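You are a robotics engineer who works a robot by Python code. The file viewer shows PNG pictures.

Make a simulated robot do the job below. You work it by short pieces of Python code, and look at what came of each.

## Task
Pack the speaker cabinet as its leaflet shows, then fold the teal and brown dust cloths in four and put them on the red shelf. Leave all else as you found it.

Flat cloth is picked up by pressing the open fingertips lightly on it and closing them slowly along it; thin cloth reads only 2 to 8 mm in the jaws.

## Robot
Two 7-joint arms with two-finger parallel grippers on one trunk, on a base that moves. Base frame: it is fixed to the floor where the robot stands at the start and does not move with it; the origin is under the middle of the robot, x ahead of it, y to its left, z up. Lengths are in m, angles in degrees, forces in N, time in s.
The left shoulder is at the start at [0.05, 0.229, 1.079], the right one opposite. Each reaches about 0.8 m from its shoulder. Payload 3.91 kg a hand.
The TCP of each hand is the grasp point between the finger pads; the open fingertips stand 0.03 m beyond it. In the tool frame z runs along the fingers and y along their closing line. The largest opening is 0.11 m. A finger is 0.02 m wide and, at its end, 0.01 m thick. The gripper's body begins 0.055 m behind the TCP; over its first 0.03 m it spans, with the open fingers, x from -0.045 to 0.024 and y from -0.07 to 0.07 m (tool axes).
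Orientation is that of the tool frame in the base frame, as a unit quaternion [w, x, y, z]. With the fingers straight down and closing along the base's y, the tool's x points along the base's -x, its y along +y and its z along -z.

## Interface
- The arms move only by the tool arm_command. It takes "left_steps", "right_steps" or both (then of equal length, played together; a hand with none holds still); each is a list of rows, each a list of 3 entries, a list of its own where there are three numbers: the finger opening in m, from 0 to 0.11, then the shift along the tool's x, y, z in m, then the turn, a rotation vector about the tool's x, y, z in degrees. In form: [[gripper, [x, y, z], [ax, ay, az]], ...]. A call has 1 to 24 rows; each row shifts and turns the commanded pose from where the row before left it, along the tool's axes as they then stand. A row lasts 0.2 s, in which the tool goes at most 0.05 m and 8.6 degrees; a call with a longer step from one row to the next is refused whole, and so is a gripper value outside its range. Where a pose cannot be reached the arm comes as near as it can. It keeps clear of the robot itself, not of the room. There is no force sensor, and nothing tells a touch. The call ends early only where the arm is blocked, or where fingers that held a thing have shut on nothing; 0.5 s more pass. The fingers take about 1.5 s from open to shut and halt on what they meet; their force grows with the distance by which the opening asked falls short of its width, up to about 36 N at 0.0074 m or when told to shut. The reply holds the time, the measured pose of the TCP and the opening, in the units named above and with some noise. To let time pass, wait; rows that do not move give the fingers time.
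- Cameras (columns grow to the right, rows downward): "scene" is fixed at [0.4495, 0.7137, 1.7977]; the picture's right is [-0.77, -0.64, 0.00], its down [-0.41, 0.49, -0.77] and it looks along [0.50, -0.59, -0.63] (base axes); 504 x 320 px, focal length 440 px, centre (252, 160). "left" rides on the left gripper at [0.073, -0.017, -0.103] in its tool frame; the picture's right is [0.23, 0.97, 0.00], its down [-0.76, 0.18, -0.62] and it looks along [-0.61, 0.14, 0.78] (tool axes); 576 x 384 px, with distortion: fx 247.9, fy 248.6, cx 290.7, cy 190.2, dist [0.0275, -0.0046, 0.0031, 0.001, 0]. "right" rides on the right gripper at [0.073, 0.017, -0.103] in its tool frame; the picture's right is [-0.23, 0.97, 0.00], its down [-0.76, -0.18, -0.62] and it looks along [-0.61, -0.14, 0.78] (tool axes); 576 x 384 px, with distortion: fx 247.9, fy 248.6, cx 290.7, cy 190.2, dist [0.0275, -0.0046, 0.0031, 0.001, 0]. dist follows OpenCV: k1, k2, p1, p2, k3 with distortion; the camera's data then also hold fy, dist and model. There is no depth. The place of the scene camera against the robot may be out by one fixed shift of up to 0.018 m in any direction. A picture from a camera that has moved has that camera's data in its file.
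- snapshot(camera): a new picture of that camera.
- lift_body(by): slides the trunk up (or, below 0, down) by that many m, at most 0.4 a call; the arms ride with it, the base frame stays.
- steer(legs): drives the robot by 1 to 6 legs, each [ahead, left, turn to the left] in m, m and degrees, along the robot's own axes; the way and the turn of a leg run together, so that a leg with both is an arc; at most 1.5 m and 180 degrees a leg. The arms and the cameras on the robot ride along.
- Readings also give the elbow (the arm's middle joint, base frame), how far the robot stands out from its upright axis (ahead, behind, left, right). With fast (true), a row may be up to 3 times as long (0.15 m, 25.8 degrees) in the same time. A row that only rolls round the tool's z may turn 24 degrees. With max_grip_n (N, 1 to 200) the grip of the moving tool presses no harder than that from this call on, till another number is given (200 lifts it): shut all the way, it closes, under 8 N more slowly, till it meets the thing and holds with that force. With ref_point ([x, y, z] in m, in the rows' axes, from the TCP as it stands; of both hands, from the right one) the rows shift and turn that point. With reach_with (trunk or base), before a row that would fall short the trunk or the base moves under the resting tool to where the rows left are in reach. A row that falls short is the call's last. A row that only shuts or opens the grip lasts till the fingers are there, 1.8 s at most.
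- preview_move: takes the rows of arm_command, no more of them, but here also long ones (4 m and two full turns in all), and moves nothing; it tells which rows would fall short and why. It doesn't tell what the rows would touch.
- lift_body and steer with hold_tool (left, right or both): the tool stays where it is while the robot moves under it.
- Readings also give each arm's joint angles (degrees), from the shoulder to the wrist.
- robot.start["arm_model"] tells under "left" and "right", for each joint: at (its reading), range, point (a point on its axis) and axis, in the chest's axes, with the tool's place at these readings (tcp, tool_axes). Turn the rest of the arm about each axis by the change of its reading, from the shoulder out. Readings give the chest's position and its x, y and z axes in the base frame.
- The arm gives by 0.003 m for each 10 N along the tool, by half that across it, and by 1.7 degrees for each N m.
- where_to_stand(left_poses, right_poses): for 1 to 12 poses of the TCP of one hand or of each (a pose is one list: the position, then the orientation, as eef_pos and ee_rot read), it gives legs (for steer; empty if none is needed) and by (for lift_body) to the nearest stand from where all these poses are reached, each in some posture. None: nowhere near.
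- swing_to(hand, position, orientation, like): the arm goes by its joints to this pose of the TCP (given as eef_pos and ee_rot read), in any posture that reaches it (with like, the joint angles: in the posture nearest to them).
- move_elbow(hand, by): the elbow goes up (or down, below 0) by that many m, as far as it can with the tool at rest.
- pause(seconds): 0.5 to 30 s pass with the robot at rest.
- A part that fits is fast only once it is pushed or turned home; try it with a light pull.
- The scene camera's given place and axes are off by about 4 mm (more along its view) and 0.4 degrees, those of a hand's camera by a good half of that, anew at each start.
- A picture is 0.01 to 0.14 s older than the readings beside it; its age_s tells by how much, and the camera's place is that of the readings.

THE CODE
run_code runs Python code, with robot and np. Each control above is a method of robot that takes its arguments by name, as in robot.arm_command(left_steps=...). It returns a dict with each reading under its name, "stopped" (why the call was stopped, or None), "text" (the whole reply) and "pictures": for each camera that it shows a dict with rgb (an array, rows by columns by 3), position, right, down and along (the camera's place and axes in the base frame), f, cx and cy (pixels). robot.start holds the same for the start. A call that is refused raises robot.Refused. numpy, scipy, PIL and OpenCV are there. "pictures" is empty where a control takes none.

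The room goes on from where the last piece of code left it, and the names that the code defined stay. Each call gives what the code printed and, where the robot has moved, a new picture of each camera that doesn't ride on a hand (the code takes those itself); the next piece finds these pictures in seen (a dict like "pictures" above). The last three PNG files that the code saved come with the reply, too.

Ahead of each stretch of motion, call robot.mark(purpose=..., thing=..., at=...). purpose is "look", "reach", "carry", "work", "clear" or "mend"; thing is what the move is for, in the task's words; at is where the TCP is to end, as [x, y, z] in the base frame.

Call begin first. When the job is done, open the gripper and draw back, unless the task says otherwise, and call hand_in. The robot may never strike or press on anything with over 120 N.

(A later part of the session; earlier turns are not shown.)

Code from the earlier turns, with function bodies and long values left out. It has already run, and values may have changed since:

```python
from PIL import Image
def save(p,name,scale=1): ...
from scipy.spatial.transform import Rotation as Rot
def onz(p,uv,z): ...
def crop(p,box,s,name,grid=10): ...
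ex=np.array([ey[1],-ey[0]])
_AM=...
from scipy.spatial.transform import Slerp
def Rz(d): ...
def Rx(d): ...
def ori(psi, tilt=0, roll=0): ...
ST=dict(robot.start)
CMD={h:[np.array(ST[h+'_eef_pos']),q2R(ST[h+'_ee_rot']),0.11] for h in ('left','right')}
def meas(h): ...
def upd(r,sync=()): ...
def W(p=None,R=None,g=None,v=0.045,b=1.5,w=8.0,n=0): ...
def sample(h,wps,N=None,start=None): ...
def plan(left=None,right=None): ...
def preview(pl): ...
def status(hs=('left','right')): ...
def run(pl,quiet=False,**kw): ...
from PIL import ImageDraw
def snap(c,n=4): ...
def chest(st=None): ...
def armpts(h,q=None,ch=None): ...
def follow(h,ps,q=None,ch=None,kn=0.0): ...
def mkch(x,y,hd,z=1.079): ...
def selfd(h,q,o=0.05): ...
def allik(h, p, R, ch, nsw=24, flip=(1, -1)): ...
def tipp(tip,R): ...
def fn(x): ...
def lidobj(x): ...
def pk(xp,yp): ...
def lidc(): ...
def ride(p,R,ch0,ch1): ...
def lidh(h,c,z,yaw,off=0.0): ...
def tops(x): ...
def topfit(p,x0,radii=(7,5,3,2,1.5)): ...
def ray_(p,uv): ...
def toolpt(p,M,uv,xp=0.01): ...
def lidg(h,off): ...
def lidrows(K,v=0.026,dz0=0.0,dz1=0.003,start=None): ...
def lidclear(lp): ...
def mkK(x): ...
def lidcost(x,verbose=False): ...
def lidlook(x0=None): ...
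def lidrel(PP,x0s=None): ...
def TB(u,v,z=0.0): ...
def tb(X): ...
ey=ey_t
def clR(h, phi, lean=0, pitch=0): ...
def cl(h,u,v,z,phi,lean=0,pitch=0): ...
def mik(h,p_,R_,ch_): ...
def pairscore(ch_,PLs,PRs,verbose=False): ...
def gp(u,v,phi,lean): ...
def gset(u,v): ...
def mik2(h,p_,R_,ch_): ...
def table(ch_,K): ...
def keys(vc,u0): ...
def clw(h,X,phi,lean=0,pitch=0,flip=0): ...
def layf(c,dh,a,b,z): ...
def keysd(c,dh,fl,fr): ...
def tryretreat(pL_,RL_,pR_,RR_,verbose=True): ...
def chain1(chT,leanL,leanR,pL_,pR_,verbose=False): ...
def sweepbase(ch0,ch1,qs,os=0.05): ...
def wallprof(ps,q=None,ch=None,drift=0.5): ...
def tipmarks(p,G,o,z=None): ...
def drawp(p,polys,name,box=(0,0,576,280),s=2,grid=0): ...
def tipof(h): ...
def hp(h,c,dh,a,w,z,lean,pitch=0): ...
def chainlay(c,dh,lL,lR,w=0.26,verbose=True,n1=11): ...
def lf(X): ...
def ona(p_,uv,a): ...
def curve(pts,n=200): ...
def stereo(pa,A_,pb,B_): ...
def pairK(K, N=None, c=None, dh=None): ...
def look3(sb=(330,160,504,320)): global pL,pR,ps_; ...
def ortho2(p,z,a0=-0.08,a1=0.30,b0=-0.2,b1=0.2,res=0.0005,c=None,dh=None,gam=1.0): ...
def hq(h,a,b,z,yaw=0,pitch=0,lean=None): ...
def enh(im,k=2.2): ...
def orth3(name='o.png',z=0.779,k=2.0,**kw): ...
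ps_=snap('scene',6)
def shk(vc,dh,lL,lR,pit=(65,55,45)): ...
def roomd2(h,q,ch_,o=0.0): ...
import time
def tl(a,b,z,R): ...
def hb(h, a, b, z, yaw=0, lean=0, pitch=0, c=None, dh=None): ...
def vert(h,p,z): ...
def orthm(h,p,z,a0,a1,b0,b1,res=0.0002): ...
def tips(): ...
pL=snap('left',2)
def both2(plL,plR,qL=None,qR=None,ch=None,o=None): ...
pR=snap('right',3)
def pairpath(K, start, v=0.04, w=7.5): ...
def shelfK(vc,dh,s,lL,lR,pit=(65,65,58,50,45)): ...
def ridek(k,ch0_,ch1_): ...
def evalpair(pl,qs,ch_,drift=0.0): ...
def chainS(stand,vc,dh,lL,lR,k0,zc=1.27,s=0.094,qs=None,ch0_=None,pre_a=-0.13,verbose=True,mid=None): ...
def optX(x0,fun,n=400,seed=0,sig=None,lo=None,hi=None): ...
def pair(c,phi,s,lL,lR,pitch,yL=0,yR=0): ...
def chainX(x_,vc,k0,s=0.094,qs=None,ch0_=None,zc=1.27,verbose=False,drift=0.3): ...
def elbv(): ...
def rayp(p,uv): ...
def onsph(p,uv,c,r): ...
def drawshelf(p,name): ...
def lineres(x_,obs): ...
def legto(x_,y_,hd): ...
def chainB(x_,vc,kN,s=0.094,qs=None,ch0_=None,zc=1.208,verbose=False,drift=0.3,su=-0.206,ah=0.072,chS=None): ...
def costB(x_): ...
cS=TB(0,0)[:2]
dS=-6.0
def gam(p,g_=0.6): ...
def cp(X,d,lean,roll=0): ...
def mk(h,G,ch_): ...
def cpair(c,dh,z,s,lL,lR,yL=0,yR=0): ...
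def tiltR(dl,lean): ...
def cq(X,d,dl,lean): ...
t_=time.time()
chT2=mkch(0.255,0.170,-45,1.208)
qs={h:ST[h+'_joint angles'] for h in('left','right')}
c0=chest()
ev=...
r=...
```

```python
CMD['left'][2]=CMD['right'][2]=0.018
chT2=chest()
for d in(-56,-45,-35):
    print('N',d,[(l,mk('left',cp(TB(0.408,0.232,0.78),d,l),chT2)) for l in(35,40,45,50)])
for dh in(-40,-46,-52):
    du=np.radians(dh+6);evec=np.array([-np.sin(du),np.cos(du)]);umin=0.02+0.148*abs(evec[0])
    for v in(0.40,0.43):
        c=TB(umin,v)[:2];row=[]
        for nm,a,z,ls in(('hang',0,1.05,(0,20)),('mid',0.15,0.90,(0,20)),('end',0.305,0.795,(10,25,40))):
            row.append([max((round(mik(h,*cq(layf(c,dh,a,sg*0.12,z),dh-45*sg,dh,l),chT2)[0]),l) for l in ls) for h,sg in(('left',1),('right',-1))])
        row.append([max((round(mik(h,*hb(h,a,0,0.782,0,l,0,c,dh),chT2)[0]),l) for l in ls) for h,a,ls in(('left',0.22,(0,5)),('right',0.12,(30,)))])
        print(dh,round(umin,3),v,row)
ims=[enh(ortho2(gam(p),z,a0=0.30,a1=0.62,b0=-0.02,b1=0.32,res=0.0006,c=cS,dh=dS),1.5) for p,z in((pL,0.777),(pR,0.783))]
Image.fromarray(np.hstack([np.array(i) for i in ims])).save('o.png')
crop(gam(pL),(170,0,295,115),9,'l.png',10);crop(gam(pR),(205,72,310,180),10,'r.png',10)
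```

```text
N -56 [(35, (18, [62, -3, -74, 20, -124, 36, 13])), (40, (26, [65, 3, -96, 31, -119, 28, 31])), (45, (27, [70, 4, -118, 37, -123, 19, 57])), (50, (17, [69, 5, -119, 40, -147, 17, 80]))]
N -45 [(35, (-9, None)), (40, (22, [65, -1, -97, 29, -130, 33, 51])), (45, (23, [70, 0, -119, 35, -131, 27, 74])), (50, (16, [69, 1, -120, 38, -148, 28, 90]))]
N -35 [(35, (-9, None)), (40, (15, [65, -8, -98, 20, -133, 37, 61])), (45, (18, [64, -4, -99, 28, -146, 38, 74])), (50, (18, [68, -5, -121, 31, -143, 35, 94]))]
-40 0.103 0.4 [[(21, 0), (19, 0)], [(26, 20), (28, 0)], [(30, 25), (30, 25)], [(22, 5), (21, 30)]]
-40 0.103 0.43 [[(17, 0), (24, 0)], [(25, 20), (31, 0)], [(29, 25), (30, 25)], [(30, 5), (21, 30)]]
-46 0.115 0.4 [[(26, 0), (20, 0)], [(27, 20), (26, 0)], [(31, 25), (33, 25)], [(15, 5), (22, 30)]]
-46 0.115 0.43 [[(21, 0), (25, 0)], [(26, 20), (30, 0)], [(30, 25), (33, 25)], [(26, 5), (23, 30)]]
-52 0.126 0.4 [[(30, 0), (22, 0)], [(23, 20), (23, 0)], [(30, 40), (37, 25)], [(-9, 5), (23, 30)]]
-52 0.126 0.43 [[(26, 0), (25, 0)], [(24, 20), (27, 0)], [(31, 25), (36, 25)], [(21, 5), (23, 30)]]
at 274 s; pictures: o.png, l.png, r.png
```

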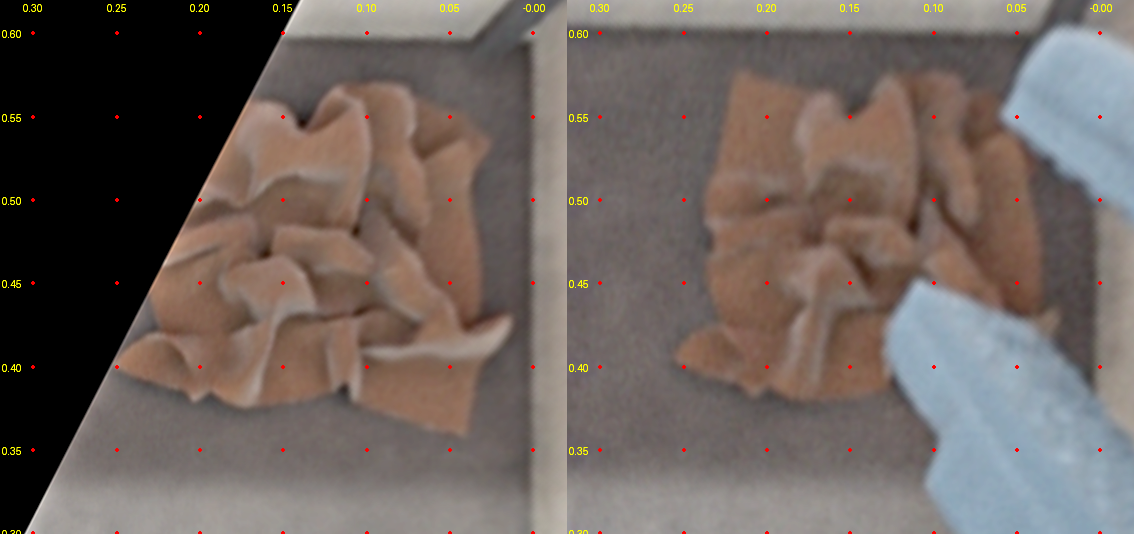

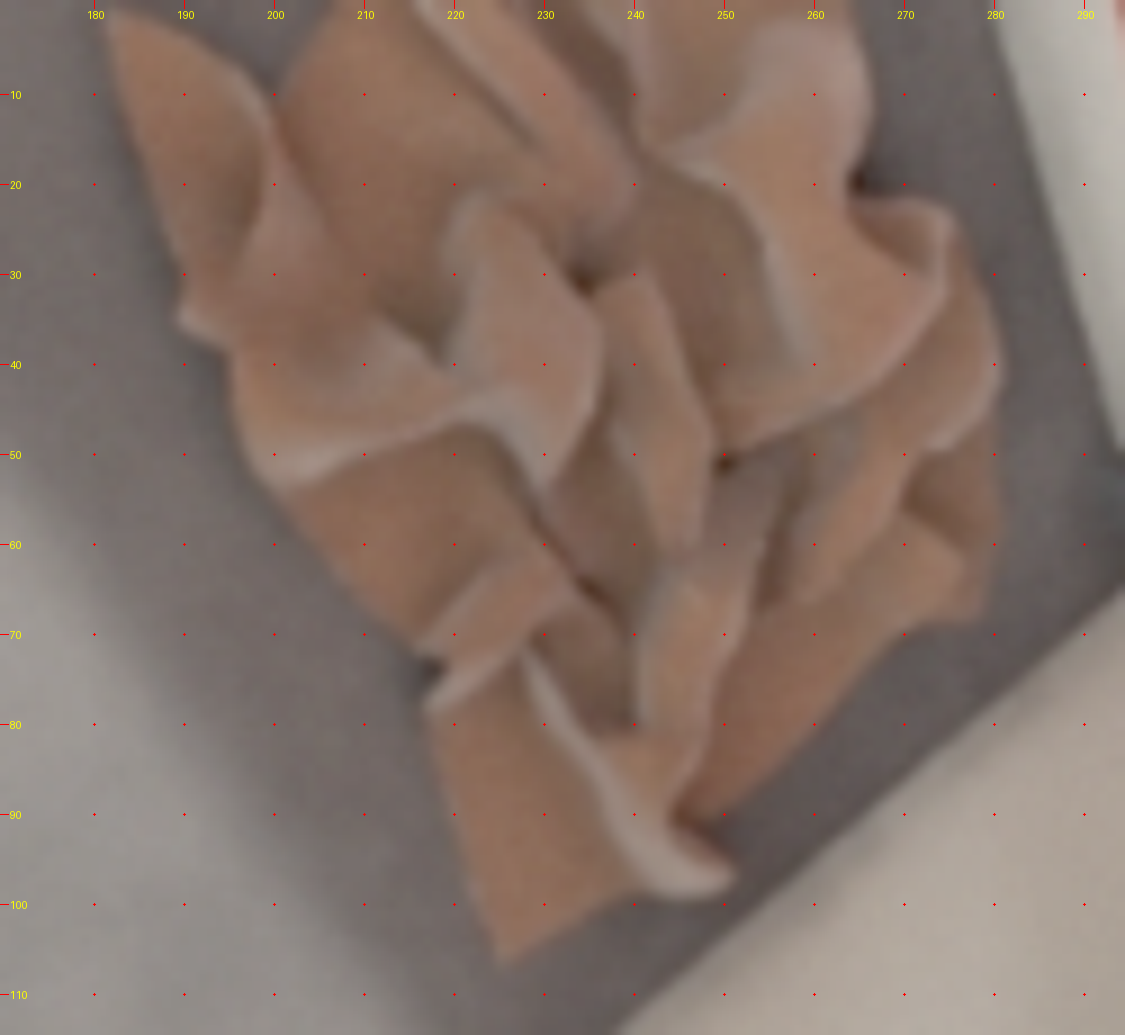

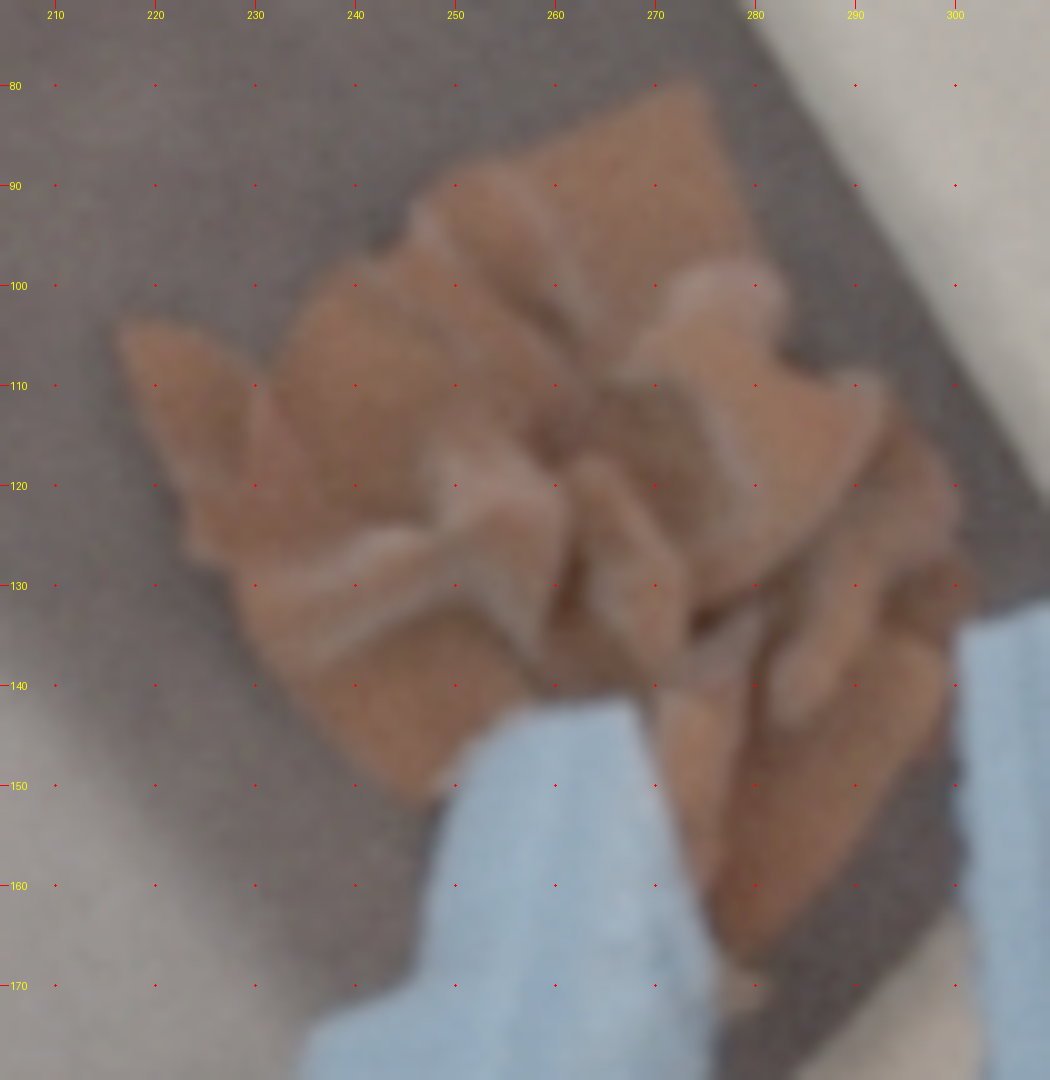

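```python
h='left';GN=cp(TB(0.398,0.244,0.822),-64,42)
best=None
for off in([0,0,0],[-0.03,0.03,0],[-0.06,0.04,0],[-0.04,0.08,0]):
  for fr in(0.45,0.6,0.75):
    Rm=Slerp([0,1],Rot.from_matrix([CMD[h][1],GN[1]]))(fr).as_matrix();pm=CMD[h][0]+(GN[0]-CMD[h][0])*np.array([0.3,0.3,0.55])+np.r_[off[0]*ex+off[1]*ey,0]
    ps=sample(h,[W(pm,Rm,0.036,b=4),W(*GN,0.036)]);Q,E=follow(h,ps);lo,hi=_AM[h]['rng'].T;m=np.minimum(Q-lo,hi-Q).min()
    rd=min(roomd2(h,q,chT2,0.036) for q in Q);ap=min(x_[0] for x_ in both2(ps,[tuple(CMD['right'])]*len(ps)))
    print(off,fr,len(ps),'e %.3f'%E.max(),round(m),round(rd,3),ap,Q[-1].round())
```

```text
[0, 0, 0] 0.45 14 e 0.000 10 0.02 0.039 [  85.    7. -137.   52. -102.   12.   51.]
[0, 0, 0] 0.6 14 e 0.000 9 0.015 0.036 [  85.    6. -138.   52. -101.   12.   51.]
[0, 0, 0] 0.75 15 e 0.000 12 0.013 0.038 [  85.    7. -135.   52. -103.   13.   50.]
[-0.03, 0.03, 0] 0.45 14 e 0.000 5 0.041 0.047 [  87.    5. -142.   52.  -99.   10.   53.]
[-0.03, 0.03, 0] 0.6 14 e 0.000 4 0.036 0.046 [  87.    4. -143.   52.  -99.   10.   53.]
[-0.03, 0.03, 0] 0.75 15 e 0.000 8 0.035 0.048 [  86.    6. -139.   52. -101.   12.   52.]
[-0.06, 0.04, 0] 0.45 14 e 0.000 1 0.041 0.049 [  88.    4. -146.   52.  -98.    9.   54.]
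[-0.06, 0.04, 0] 0.6 14 e 0.000 2 0.041 0.051 [  87.    4. -145.   52.  -98.    9.   54.]
[-0.06, 0.04, 0] 0.75 16 e 0.000 6 0.04 0.05 [  86.    5. -141.   52. -100.   11.   52.]
[-0.04, 0.08, 0] 0.45 14 e 0.000 2 0.041 0.06 [  87.    4. -145.   52.  -98.    9.   54.]
[-0.04, 0.08, 0] 0.6 14 e 0.000 2 0.041 0.057 [  87.    4. -145.   52.  -97.    9.   54.]
[-0.04, 0.08, 0] 0.75 16 e 0.000 6 0.041 0.054 [  86.    5. -141.   52. -100.   11.   52.]
at 274 s; pictures: none, as the robot has not moved
```

```python
h='left';GN=cp(TB(0.396,0.246,0.820),-62,39)
Rm=Slerp([0,1],Rot.from_matrix([CMD[h][1],GN[1]]))(0.72).as_matrix();pm=CMD[h][0]+(GN[0]-CMD[h][0])*np.array([0.3,0.3,0.55])+np.r_[-0.035*ex+0.03*ey,0]
ps=sample(h,[W(pm,Rm,0.036,b=4),W(*GN,0.036)]);Q,E=follow(h,ps);print(len(ps),[round(roomd2(h,q,chT2,0.036),3) for q in Q],Q[-1].round());t=preview({h:ps});print(t[:300])
if t.startswith('every row'):
    robot.mark(purpose='reach',thing='brown dust cloth',at=GN[0].tolist())
    ok=run({h:ps[:9]});Q,E=follow(h,ps[9:]);rd=[round(roomd2(h,q,chest(),0.036),3) for q in Q];print(rd)
    if ok and min(rd)>0.025: run({h:ps[9:]})
    look3((290,130,410,220));save(gam(pL,0.7),'l.png',2);save(gam(pR,0.7),'r.png',2)
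```

```text
15 [np.float64(0.136), np.float64(0.122), np.float64(0.103), np.float64(0.086), np.float64(0.071), np.float64(0.058), np.float64(0.049), np.float64(0.043), np.float64(0.036), np.float64(0.037), np.float64(0.051), np.float64(0.057), np.float64(0.046), np.float64(0.041), np.float64(0.049)] [  83.    7. -131.   51.  -98.   19.   43.]
every row is in reach
  left p [ 0.7137 -0.1547  1.0417] err mm [ 0.3 -0.1 -0.1] deg [-0.3  0.1 -0.1] open 0.036 q [108.8, 24.9, -117.7, 104.1, -123.1, 52.0, 110.4] elb [0.7299, 0.2151, 1.293]
  t 277.1 base [0.2602, 0.1641, -40.3] chest [0.2588, 0.1626, 1.2087] out [0.6, 0.3, 0.41, 0.46]
[np.float64(0.037), np.float64(0.051), np.float64(0.057), np.float64(0.047), np.float64(0.041), np.float64(0.049)]
  left p [ 0.8207 -0.2172  0.8438] err mm [ 0.1 -0.4  0.5] deg [-0.  -0.1 -0.2] open 0.036 q [80.0, 9.8, -121.6, 50.4, -104.4, 23.0, 40.4] elb [0.698, 0.138, 1.1452]
  t 278.9 base [0.2602, 0.1642, -40.3] chest [0.2586, 0.1628, 1.209] out [0.71, 0.3, 0.34, 0.46]
at 279 s; pictures: scene, a.png, l.png, r.png
```

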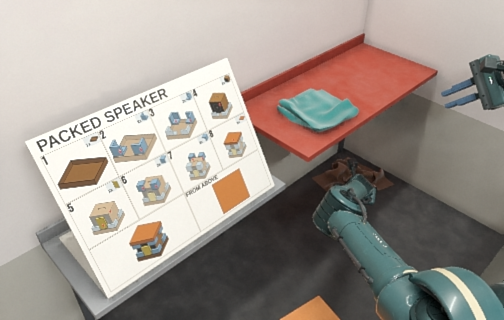

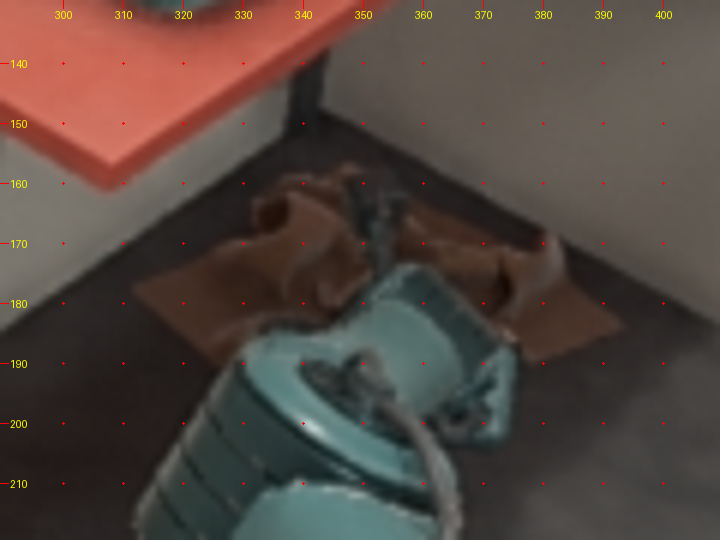

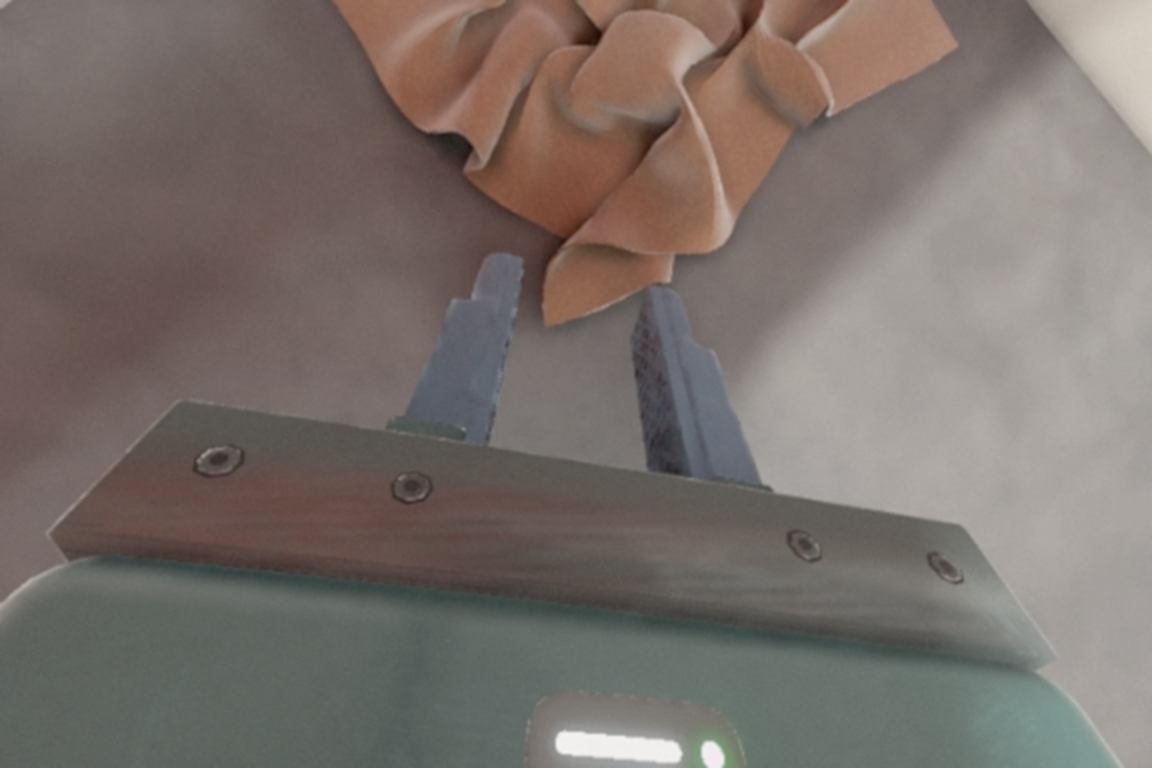

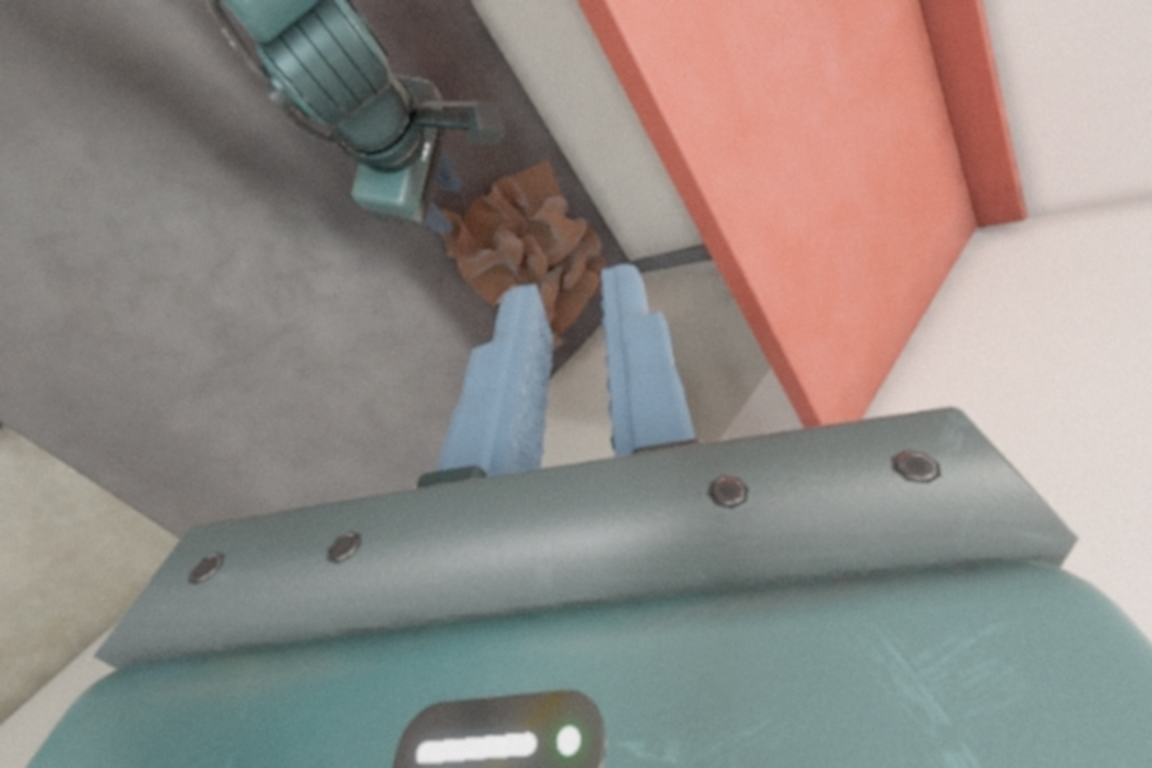

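```python
pL=snap('left',4);LN=pL
im=crop(gam(pL,0.8),(225,30,385,175),7,'l.png',10)
enh(im,2.0).save('l.png')
def orthm2(h,p,z,a0,a1,b0,b1,res,c,dh,G=None,o=None):
    im=enh(ortho2(p,z,a0=a0,a1=a1,b0=b0,b1=b1,res=res,c=c,dh=dh),1.5);d=ImageDraw.Draw(im);G=G or meas(h)
    for m in tipmarks(None,G,o or ST[h+'_opening']):
        L=(m-np.r_[c,0])@Rz(dh);d.line([((b1-l[1])/res,(a1-l[0])/res) for l in L],fill=(255,255,0))
    return im
orthm2('left',gam(pL,0.8),0.778,0.35,0.49,0.14,0.29,0.00017,cS,dS).save('o.png');print(tb(pL['position']))
```

```text
[0.39504273 0.27569708 0.96608937]
at 279 s; pictures: l.png, o.png
```

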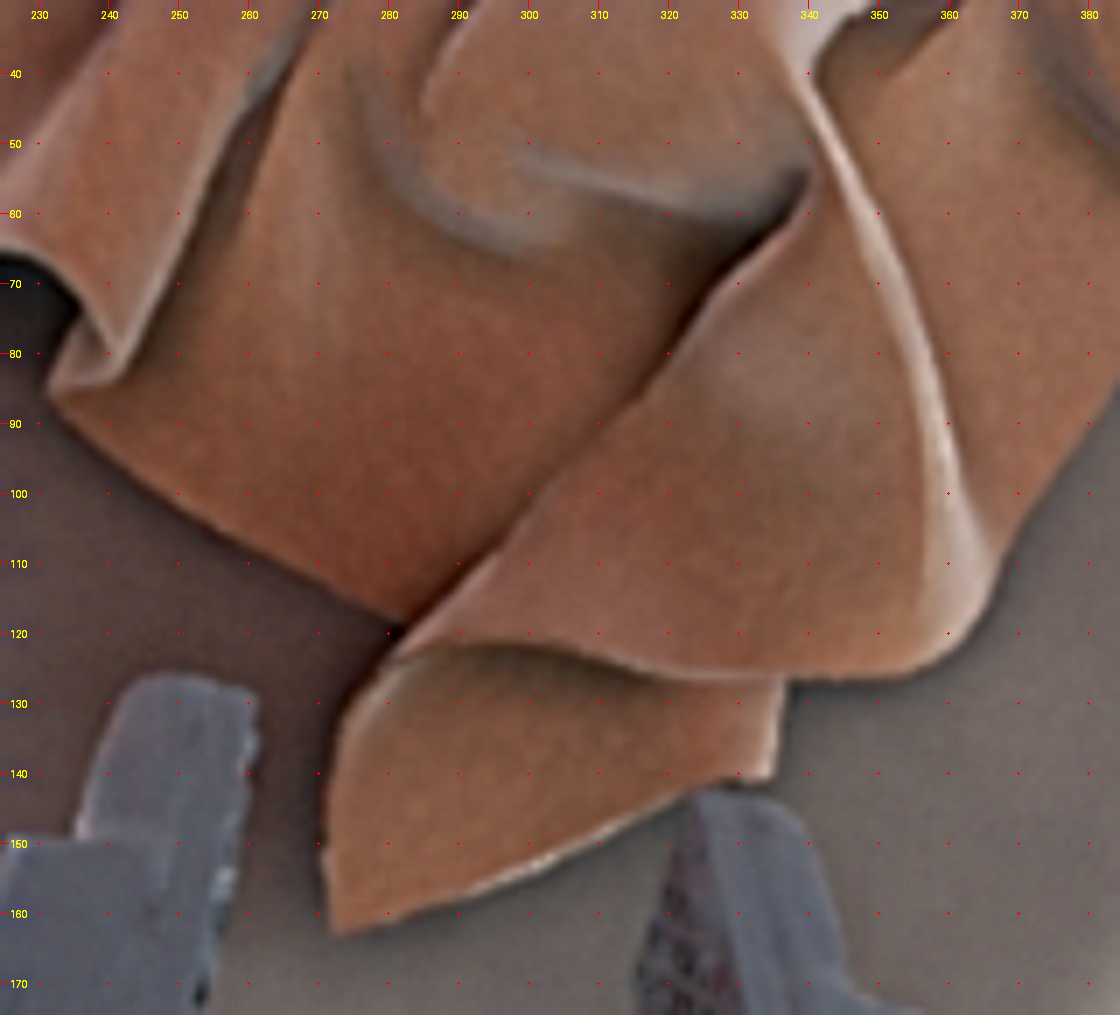

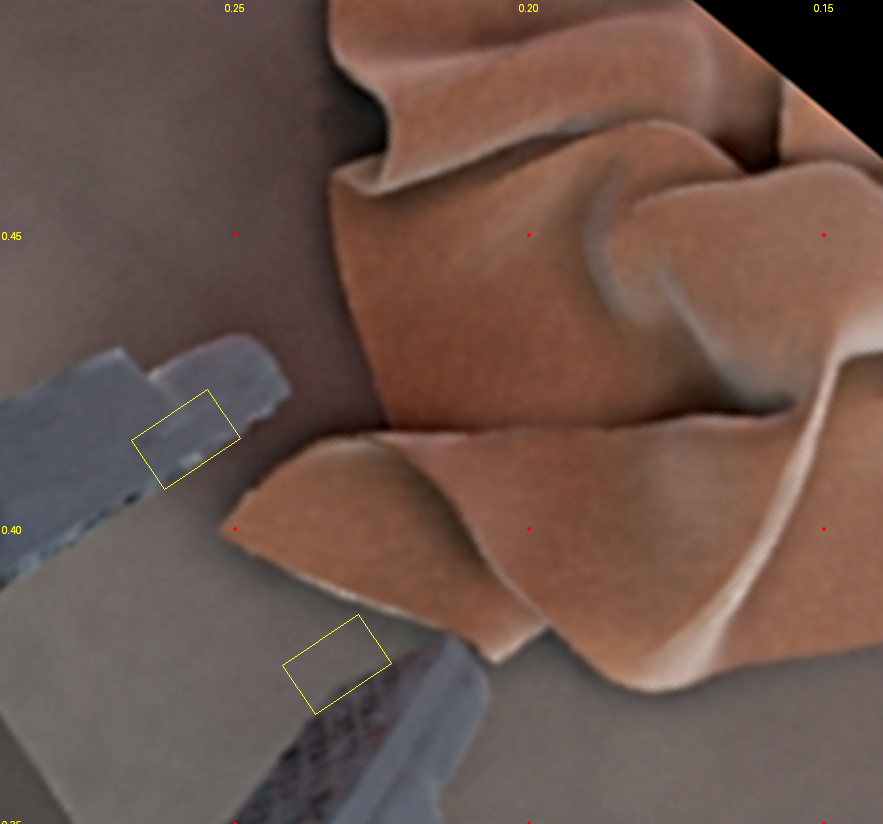

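```python
h='left';XN=TB(0.4096,0.2271)[:2]
ps=[cp(np.r_[TB(0.403,0.236)[:2],0.801],-62,39)+(0.034,),cp(np.r_[TB(0.408,0.229)[:2],0.790],-62,39)+(0.034,),cp(np.r_[XN,0.784],-62,39)+(0.034,),cp(np.r_[XN,0.7805],-62,39)+(0.034,)]
Q,E=follow(h,ps);print(Q[-1].round(),E.max())
robot.mark(purpose='reach',thing='brown dust cloth',at=ps[-1][0].tolist())
run({h:ps});print([round(float(m[:,2].min()),4) for m in tipmarks(None,meas(h),0.034)])
pL=snap('left',3);im=crop(gam(pL,0.8),(215,60,385,215),6,'l.png',10)
```

```text
[  68.   -1. -111.   23.  -85.   23.    8.] 0.00018704172418946888
  left p [ 0.8325 -0.2375  0.8053] err mm [ 0.4 -0.4  1.5] deg [-0.1  0.  -0.1] open 0.0329 q [68.4, -0.8, -110.0, 22.9, -85.8, 23.5, 7.4] elb [0.6479, 0.1042, 1.088]
  t 280.0 base [0.2602, 0.1641, -40.3] chest [0.2586, 0.1626, 1.209] out [0.74, 0.3, 0.3, 0.46]
[0.7757, 0.7757]
at 280 s; pictures: scene, l.png
```

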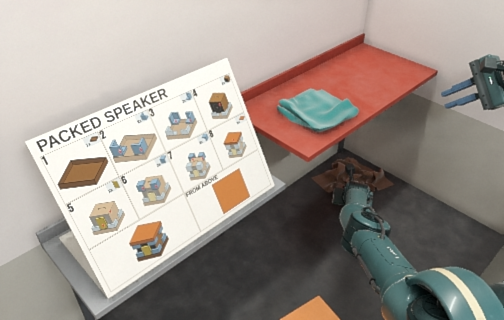

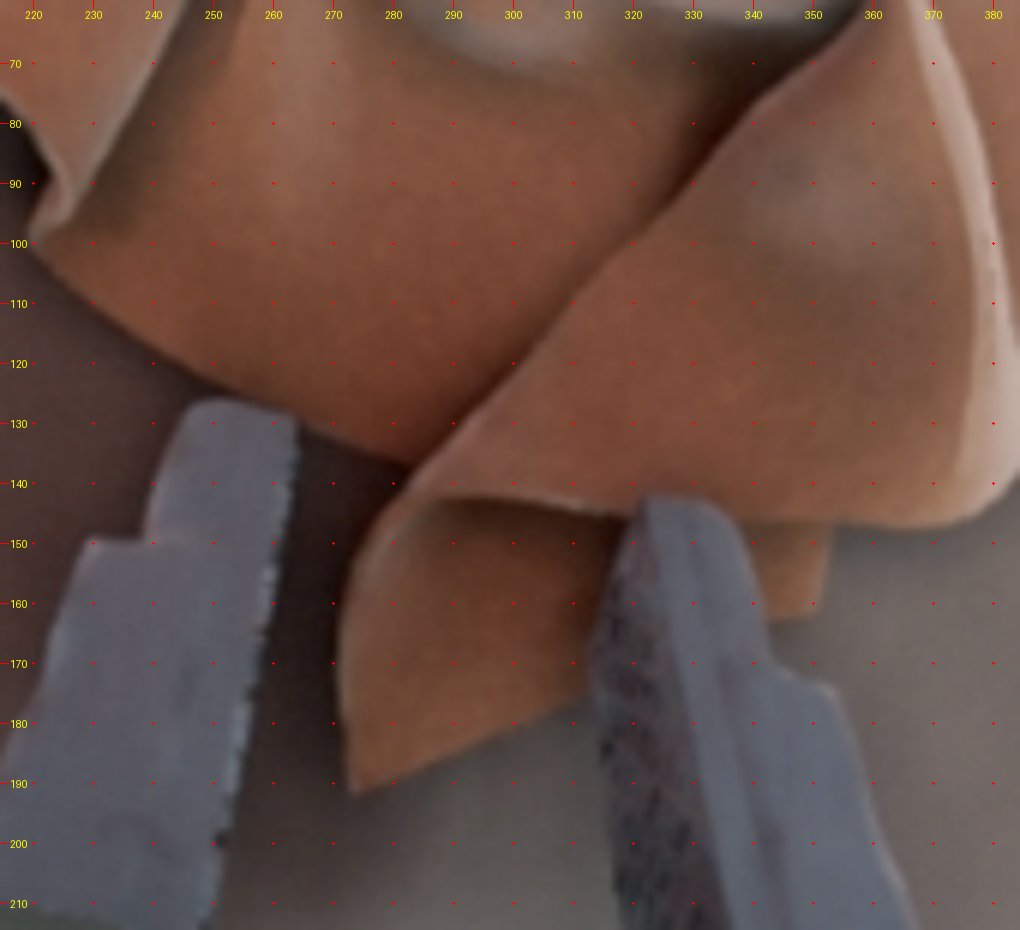

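```python
h='left';ps=[(CMD[h][0],CMD[h][1],o) for o in(0.026,0.019,0.012,0,0)]
robot.mark(purpose='reach',thing='brown dust cloth',at=ps[-1][0].tolist())
run({h:ps})
pL=snap('left',3);im=crop(gam(pL,0.8),(215,60,385,215),6,'l.png',10)
```

```text
left p [ 0.8326 -0.2374  0.8052] err mm [ 0.5 -0.3  1.4] deg [-0.1  0.  -0.1] open 0.0018 q [68.3, -0.8, -109.8, 22.8, -85.6, 23.6, 6.9] elb [0.6479, 0.1042, 1.088]
  t 282.8 base [0.2602, 0.1641, -40.3] chest [0.2585, 0.1628, 1.209] out [0.73, 0.3, 0.3, 0.46]
at 283 s; pictures: scene, l.png
```

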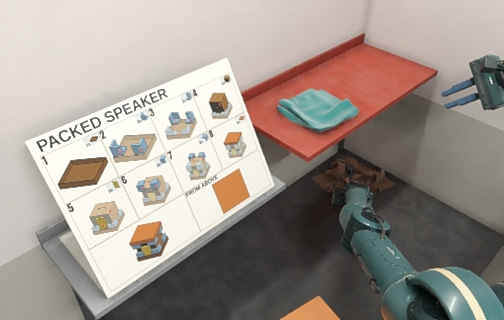

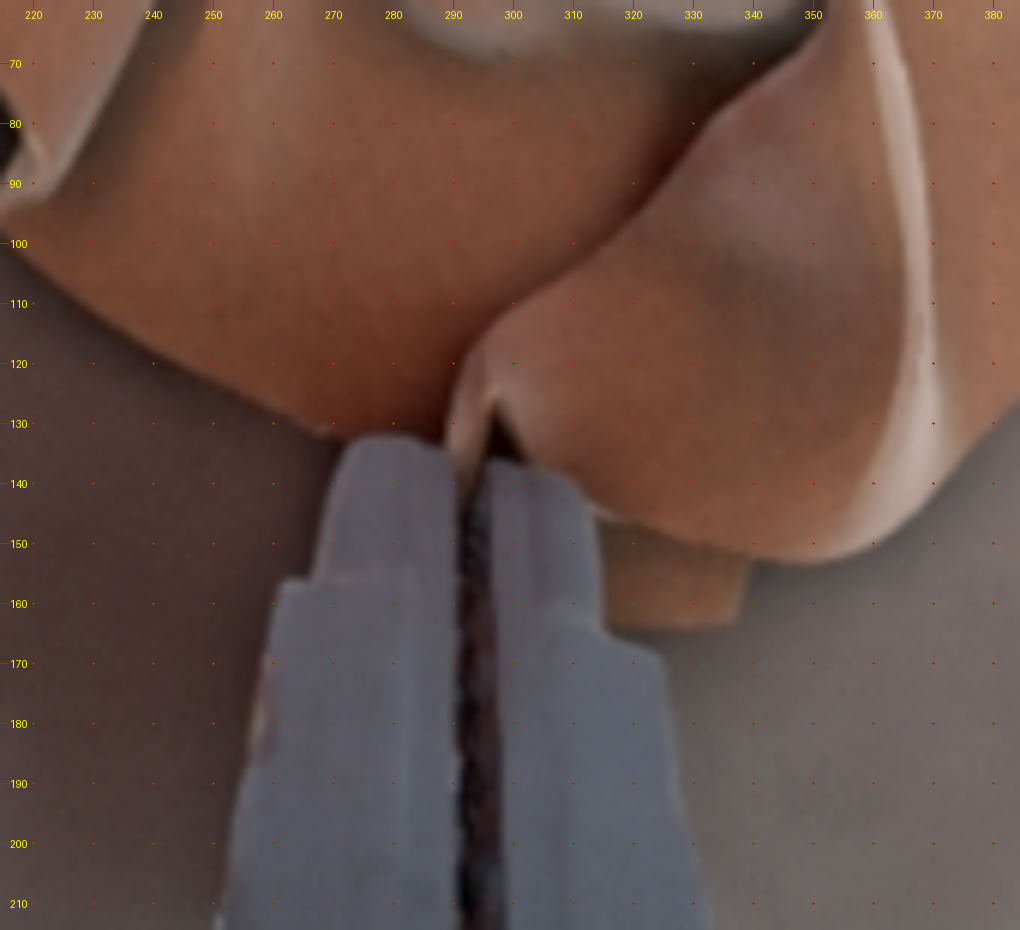

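```python
KL=[(0.395,0.240,0.803,-62,39),(0.24,0.30,0.825,-70,30),(0.135,0.41,0.83,-85,16),(0.135,0.495,0.83,-95,10)]
wl=[W(*cp(TB(*k[:3]),k[3],k[4]),0.0,v=v,b=b) for k,v,b in zip(KL,(0.015,0.035,0.035,0.03),(1,3,2,1))]
GR=cp(TB(0.13,0.205,0.89),60,0)
wr=[W(CMD['right'][0]+np.r_[-0.03*ex+0.01*ey,-0.17],Slerp([0,1],Rot.from_matrix([CMD['right'][1],GR[1]]))(0.55).as_matrix(),0.034,b=3),W(*GR,0.034)]
pl=plan(left=wl,right=wr);o_,Q_=evalpair(pl,{h:ST[h+'_joint angles'] for h in pl},chest(),0.3);print(len(pl['left']),o_)
print(Q_['left'].round()[::3]);print(Q_['right'].round()[::2]);print([round(float(tb(armpts('right',q,chest())[2][3])[1]+0.013),3) for q in Q_['right']]);print(preview(pl)[:300])
```

```text
14 {'left': {'e': np.float64(0.0), 'm': 14, 'j': 3, 'at': 13, 'room': 0.042, 'rat': 4, 'self': 0.103}, 'right': {'e': np.float64(0.0), 'm': 17, 'j': 3, 'at': 10, 'room': 0.054, 'rat': 0, 'self': 0.136}, 'apart': 0.107, 'aat': 8}
[[  73.    4. -117.   36.  -94.   22.   24.]
 [  85.   12. -127.   68. -118.   26.   60.]
 [  90.   18. -127.   92. -127.   36.   70.]
 [  94.   22. -129.  109. -122.   42.   63.]
 [  96.   32. -132.  122. -120.   47.   50.]]
[[ 133.   33. -119.   92.  -60.   43.  -54.]
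 [ 131.   31. -122.   94.  -61.   45.  -51.]
 [ 128.   28. -125.   94.  -62.   47.  -49.]
 [ 125.   25. -128.   94.  -63.   49.  -48.]
 [ 120.   24. -130.   94.  -65.   51.  -46.]
 [ 114.   22. -130.   92.  -68.   53.  -44.]
 [ 107.   21. -130.   89.  -72.   56.  -43.]]
[0.134, 0.135, 0.136, 0.138, 0.139, 0.141, 0.142, 0.142, 0.14, 0.139, 0.137, 0.136, 0.135, 0.135]
every row is in reach
at 283 s; pictures: scene
```

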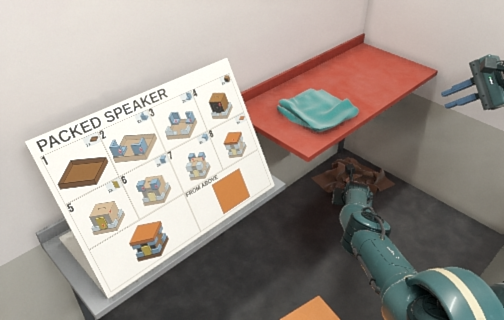

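```python
robot.mark(purpose='carry',thing='brown dust cloth',at=pl['left'][-1][0].tolist())
ok=run({h:pl[h][:8] for h in pl});print(elbv())
rest={h:pl[h][8:] for h in pl};o_,Q_=evalpair(rest,{h:ST[h+'_joint angles'] for h in pl},chest(),0.8);ev=[round(float(tb(armpts('right',q,chest())[2][3])[1]+0.013),3) for q in Q_['right']];print(ev)
if ok and min(ev)>0.115 and ST['left_opening']>0.0008: run(rest);print(elbv())
look3((300,160,480,310));save(gam(pL,0.7),'l.png',2);save(gam(pR,0.7),'r.png',2);crop(gam(ps_,0.7),(300,160,480,310),6,'a.png',10)
```

```text
left p [ 0.6534 -0.1184  0.8533] err mm [ 0.5 -0.2  0.7] deg [-0.2  0.   0.1] open 0.0018 q [88.6, 21.2, -123.9, 97.7, -126.2, 40.9, 65.2] elb [0.7321, 0.1889, 1.1921]
  right p [ 0.6017 -0.2445  1.0656] err mm [-0.3  0.3 -0.3] deg [0.  0.2 0.1] open 0.0336 q [121.7, 24.9, -127.8, 94.0, -65.0, 50.5, -46.6] elb [0.2659, -0.295, 1.3511]
  t 285.0 base [0.2602, 0.1641, -40.3] chest [0.2585, 0.1627, 1.2102] out [0.57, 0.3, 0.4, 0.42]
0.139
[0.139, 0.138, 0.137, 0.135, 0.135, 0.135]
  left p [0.597  0.0467 0.8604] err mm [0.7 0.1 0.9] deg [-0.1  0.2 -0.1] open 0.0018 q [91.2, 39.8, -126.6, 124.9, -118.8, 52.7, 39.6] elb [0.7551, 0.287, 1.2011]
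  right p [ 0.5596 -0.2459  0.9201] err mm [-1.   0.5  0.1] deg [0.2 0.1 0.1] open 0.0336 q [102.3, 21.9, -126.5, 87.7, -75.1, 59.5, -42.4] elb [0.306, -0.3082, 1.2579]
  t 286.7 base [0.2602, 0.1641, -40.3] chest [0.2588, 0.1628, 1.2072] out [0.55, 0.3, 0.49, 0.4]
0.13
at 287 s; pictures: scene, l.png, r.png, a.png
```

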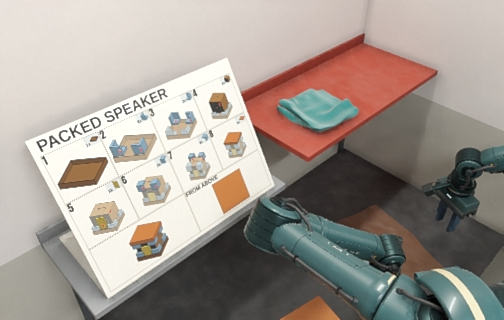

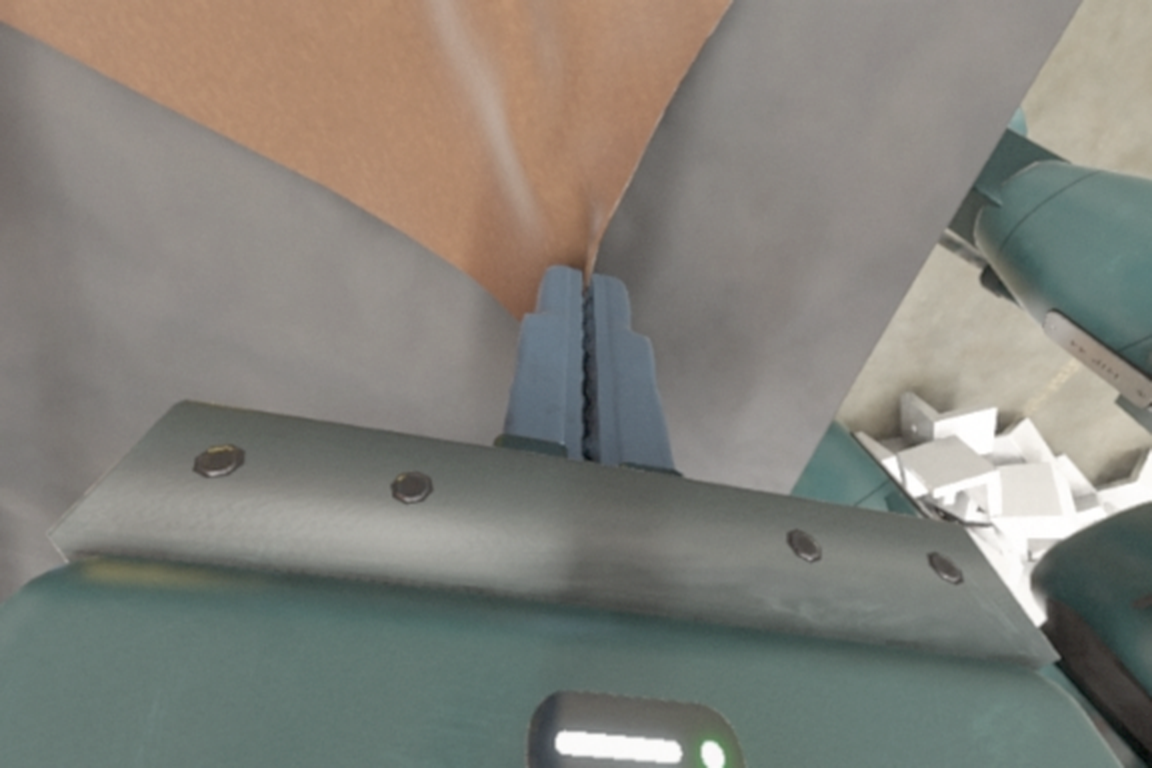

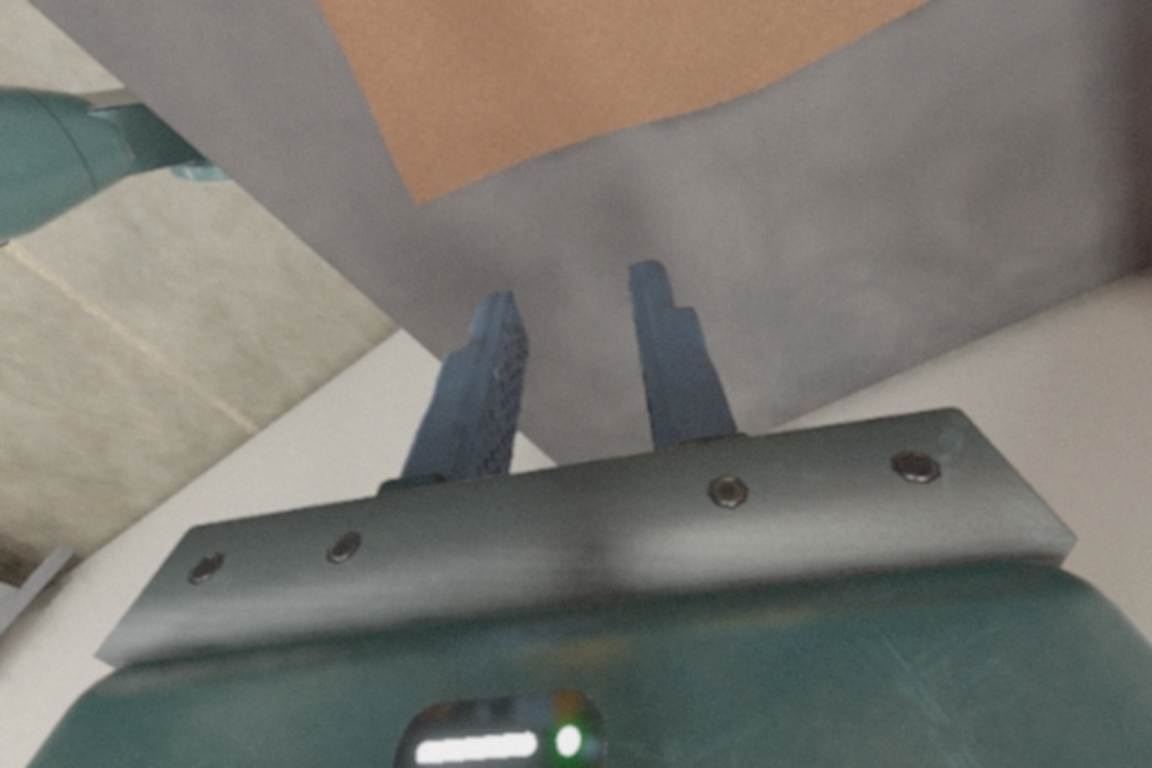

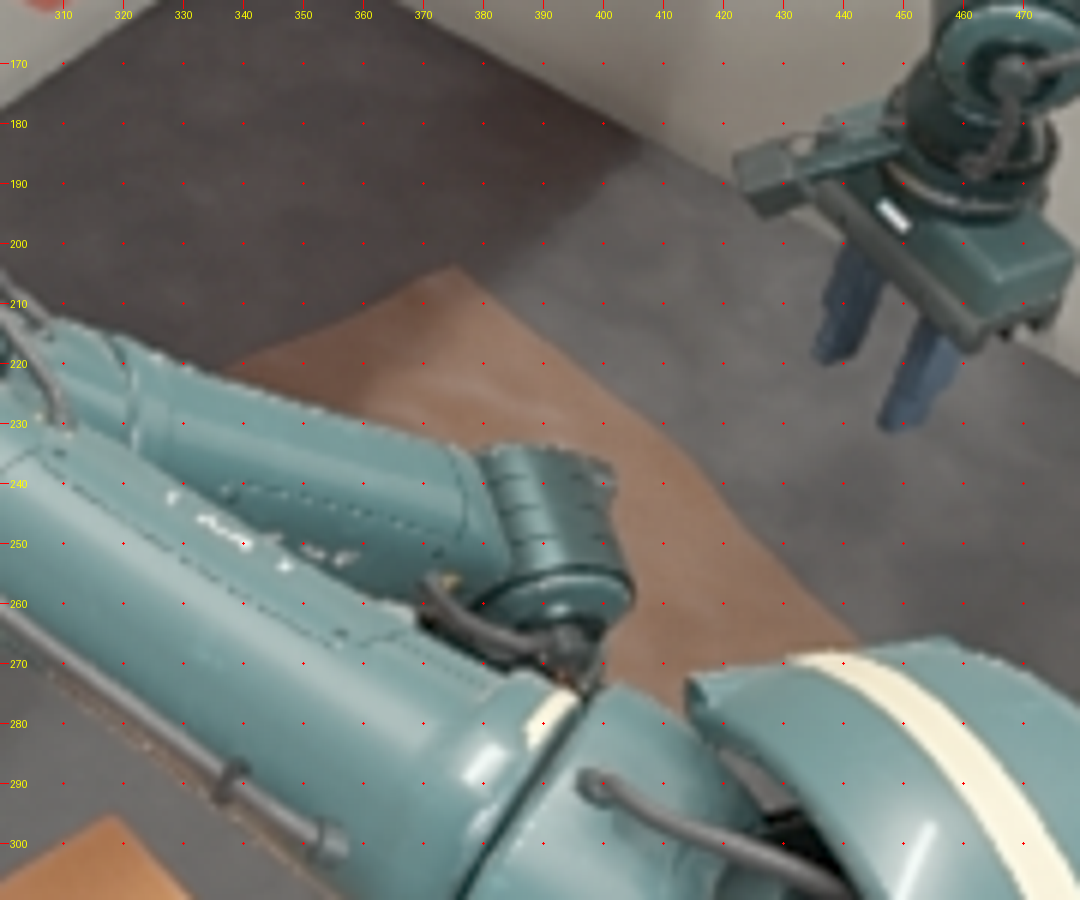

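```python
ims=[enh(ortho2(gam(p,0.8),z,a0=-0.02,a1=0.48,b0=0.10,b1=0.60,res=0.001,c=cS,dh=dS),1.2) for p,z in((pL,0.776),(ps_,0.779),(pR,0.782))]
Image.fromarray(np.hstack([np.array(i) for i in ims])).save('o.png')
Mc=tb(onz(pR,np.array([208.,102.]),0.782));Oc=tb(onz(ps_,np.array([375.5,203.7]),0.779));print(Mc,Oc,np.linalg.norm(Mc-Oc))
print([tb(onz(pR,np.array(uv,float),0.782)).round(3) for uv in((160,1),(465,1),(380,46))],[tb(onz(pL,np.array(uv,float),0.776)).round(3) for uv in((1,11),(100,65),(365,1))],tb(onz(ps_,np.array([337,221.5]),0.779)))
```

```text
[0.0618198  0.24646477 0.782     ] [0.35375692 0.16913532 0.779     ] 0.3020200714817598
[array([0.091, 0.319, 0.782]), array([0.275, 0.181, 0.782]), array([0.213, 0.192, 0.782])] [array([0.32 , 0.467, 0.776]), array([0.268, 0.483, 0.776]), array([0.106, 0.406, 0.776])] [0.39119839 0.3202271  0.779     ]
at 287 s; pictures: o.png
```

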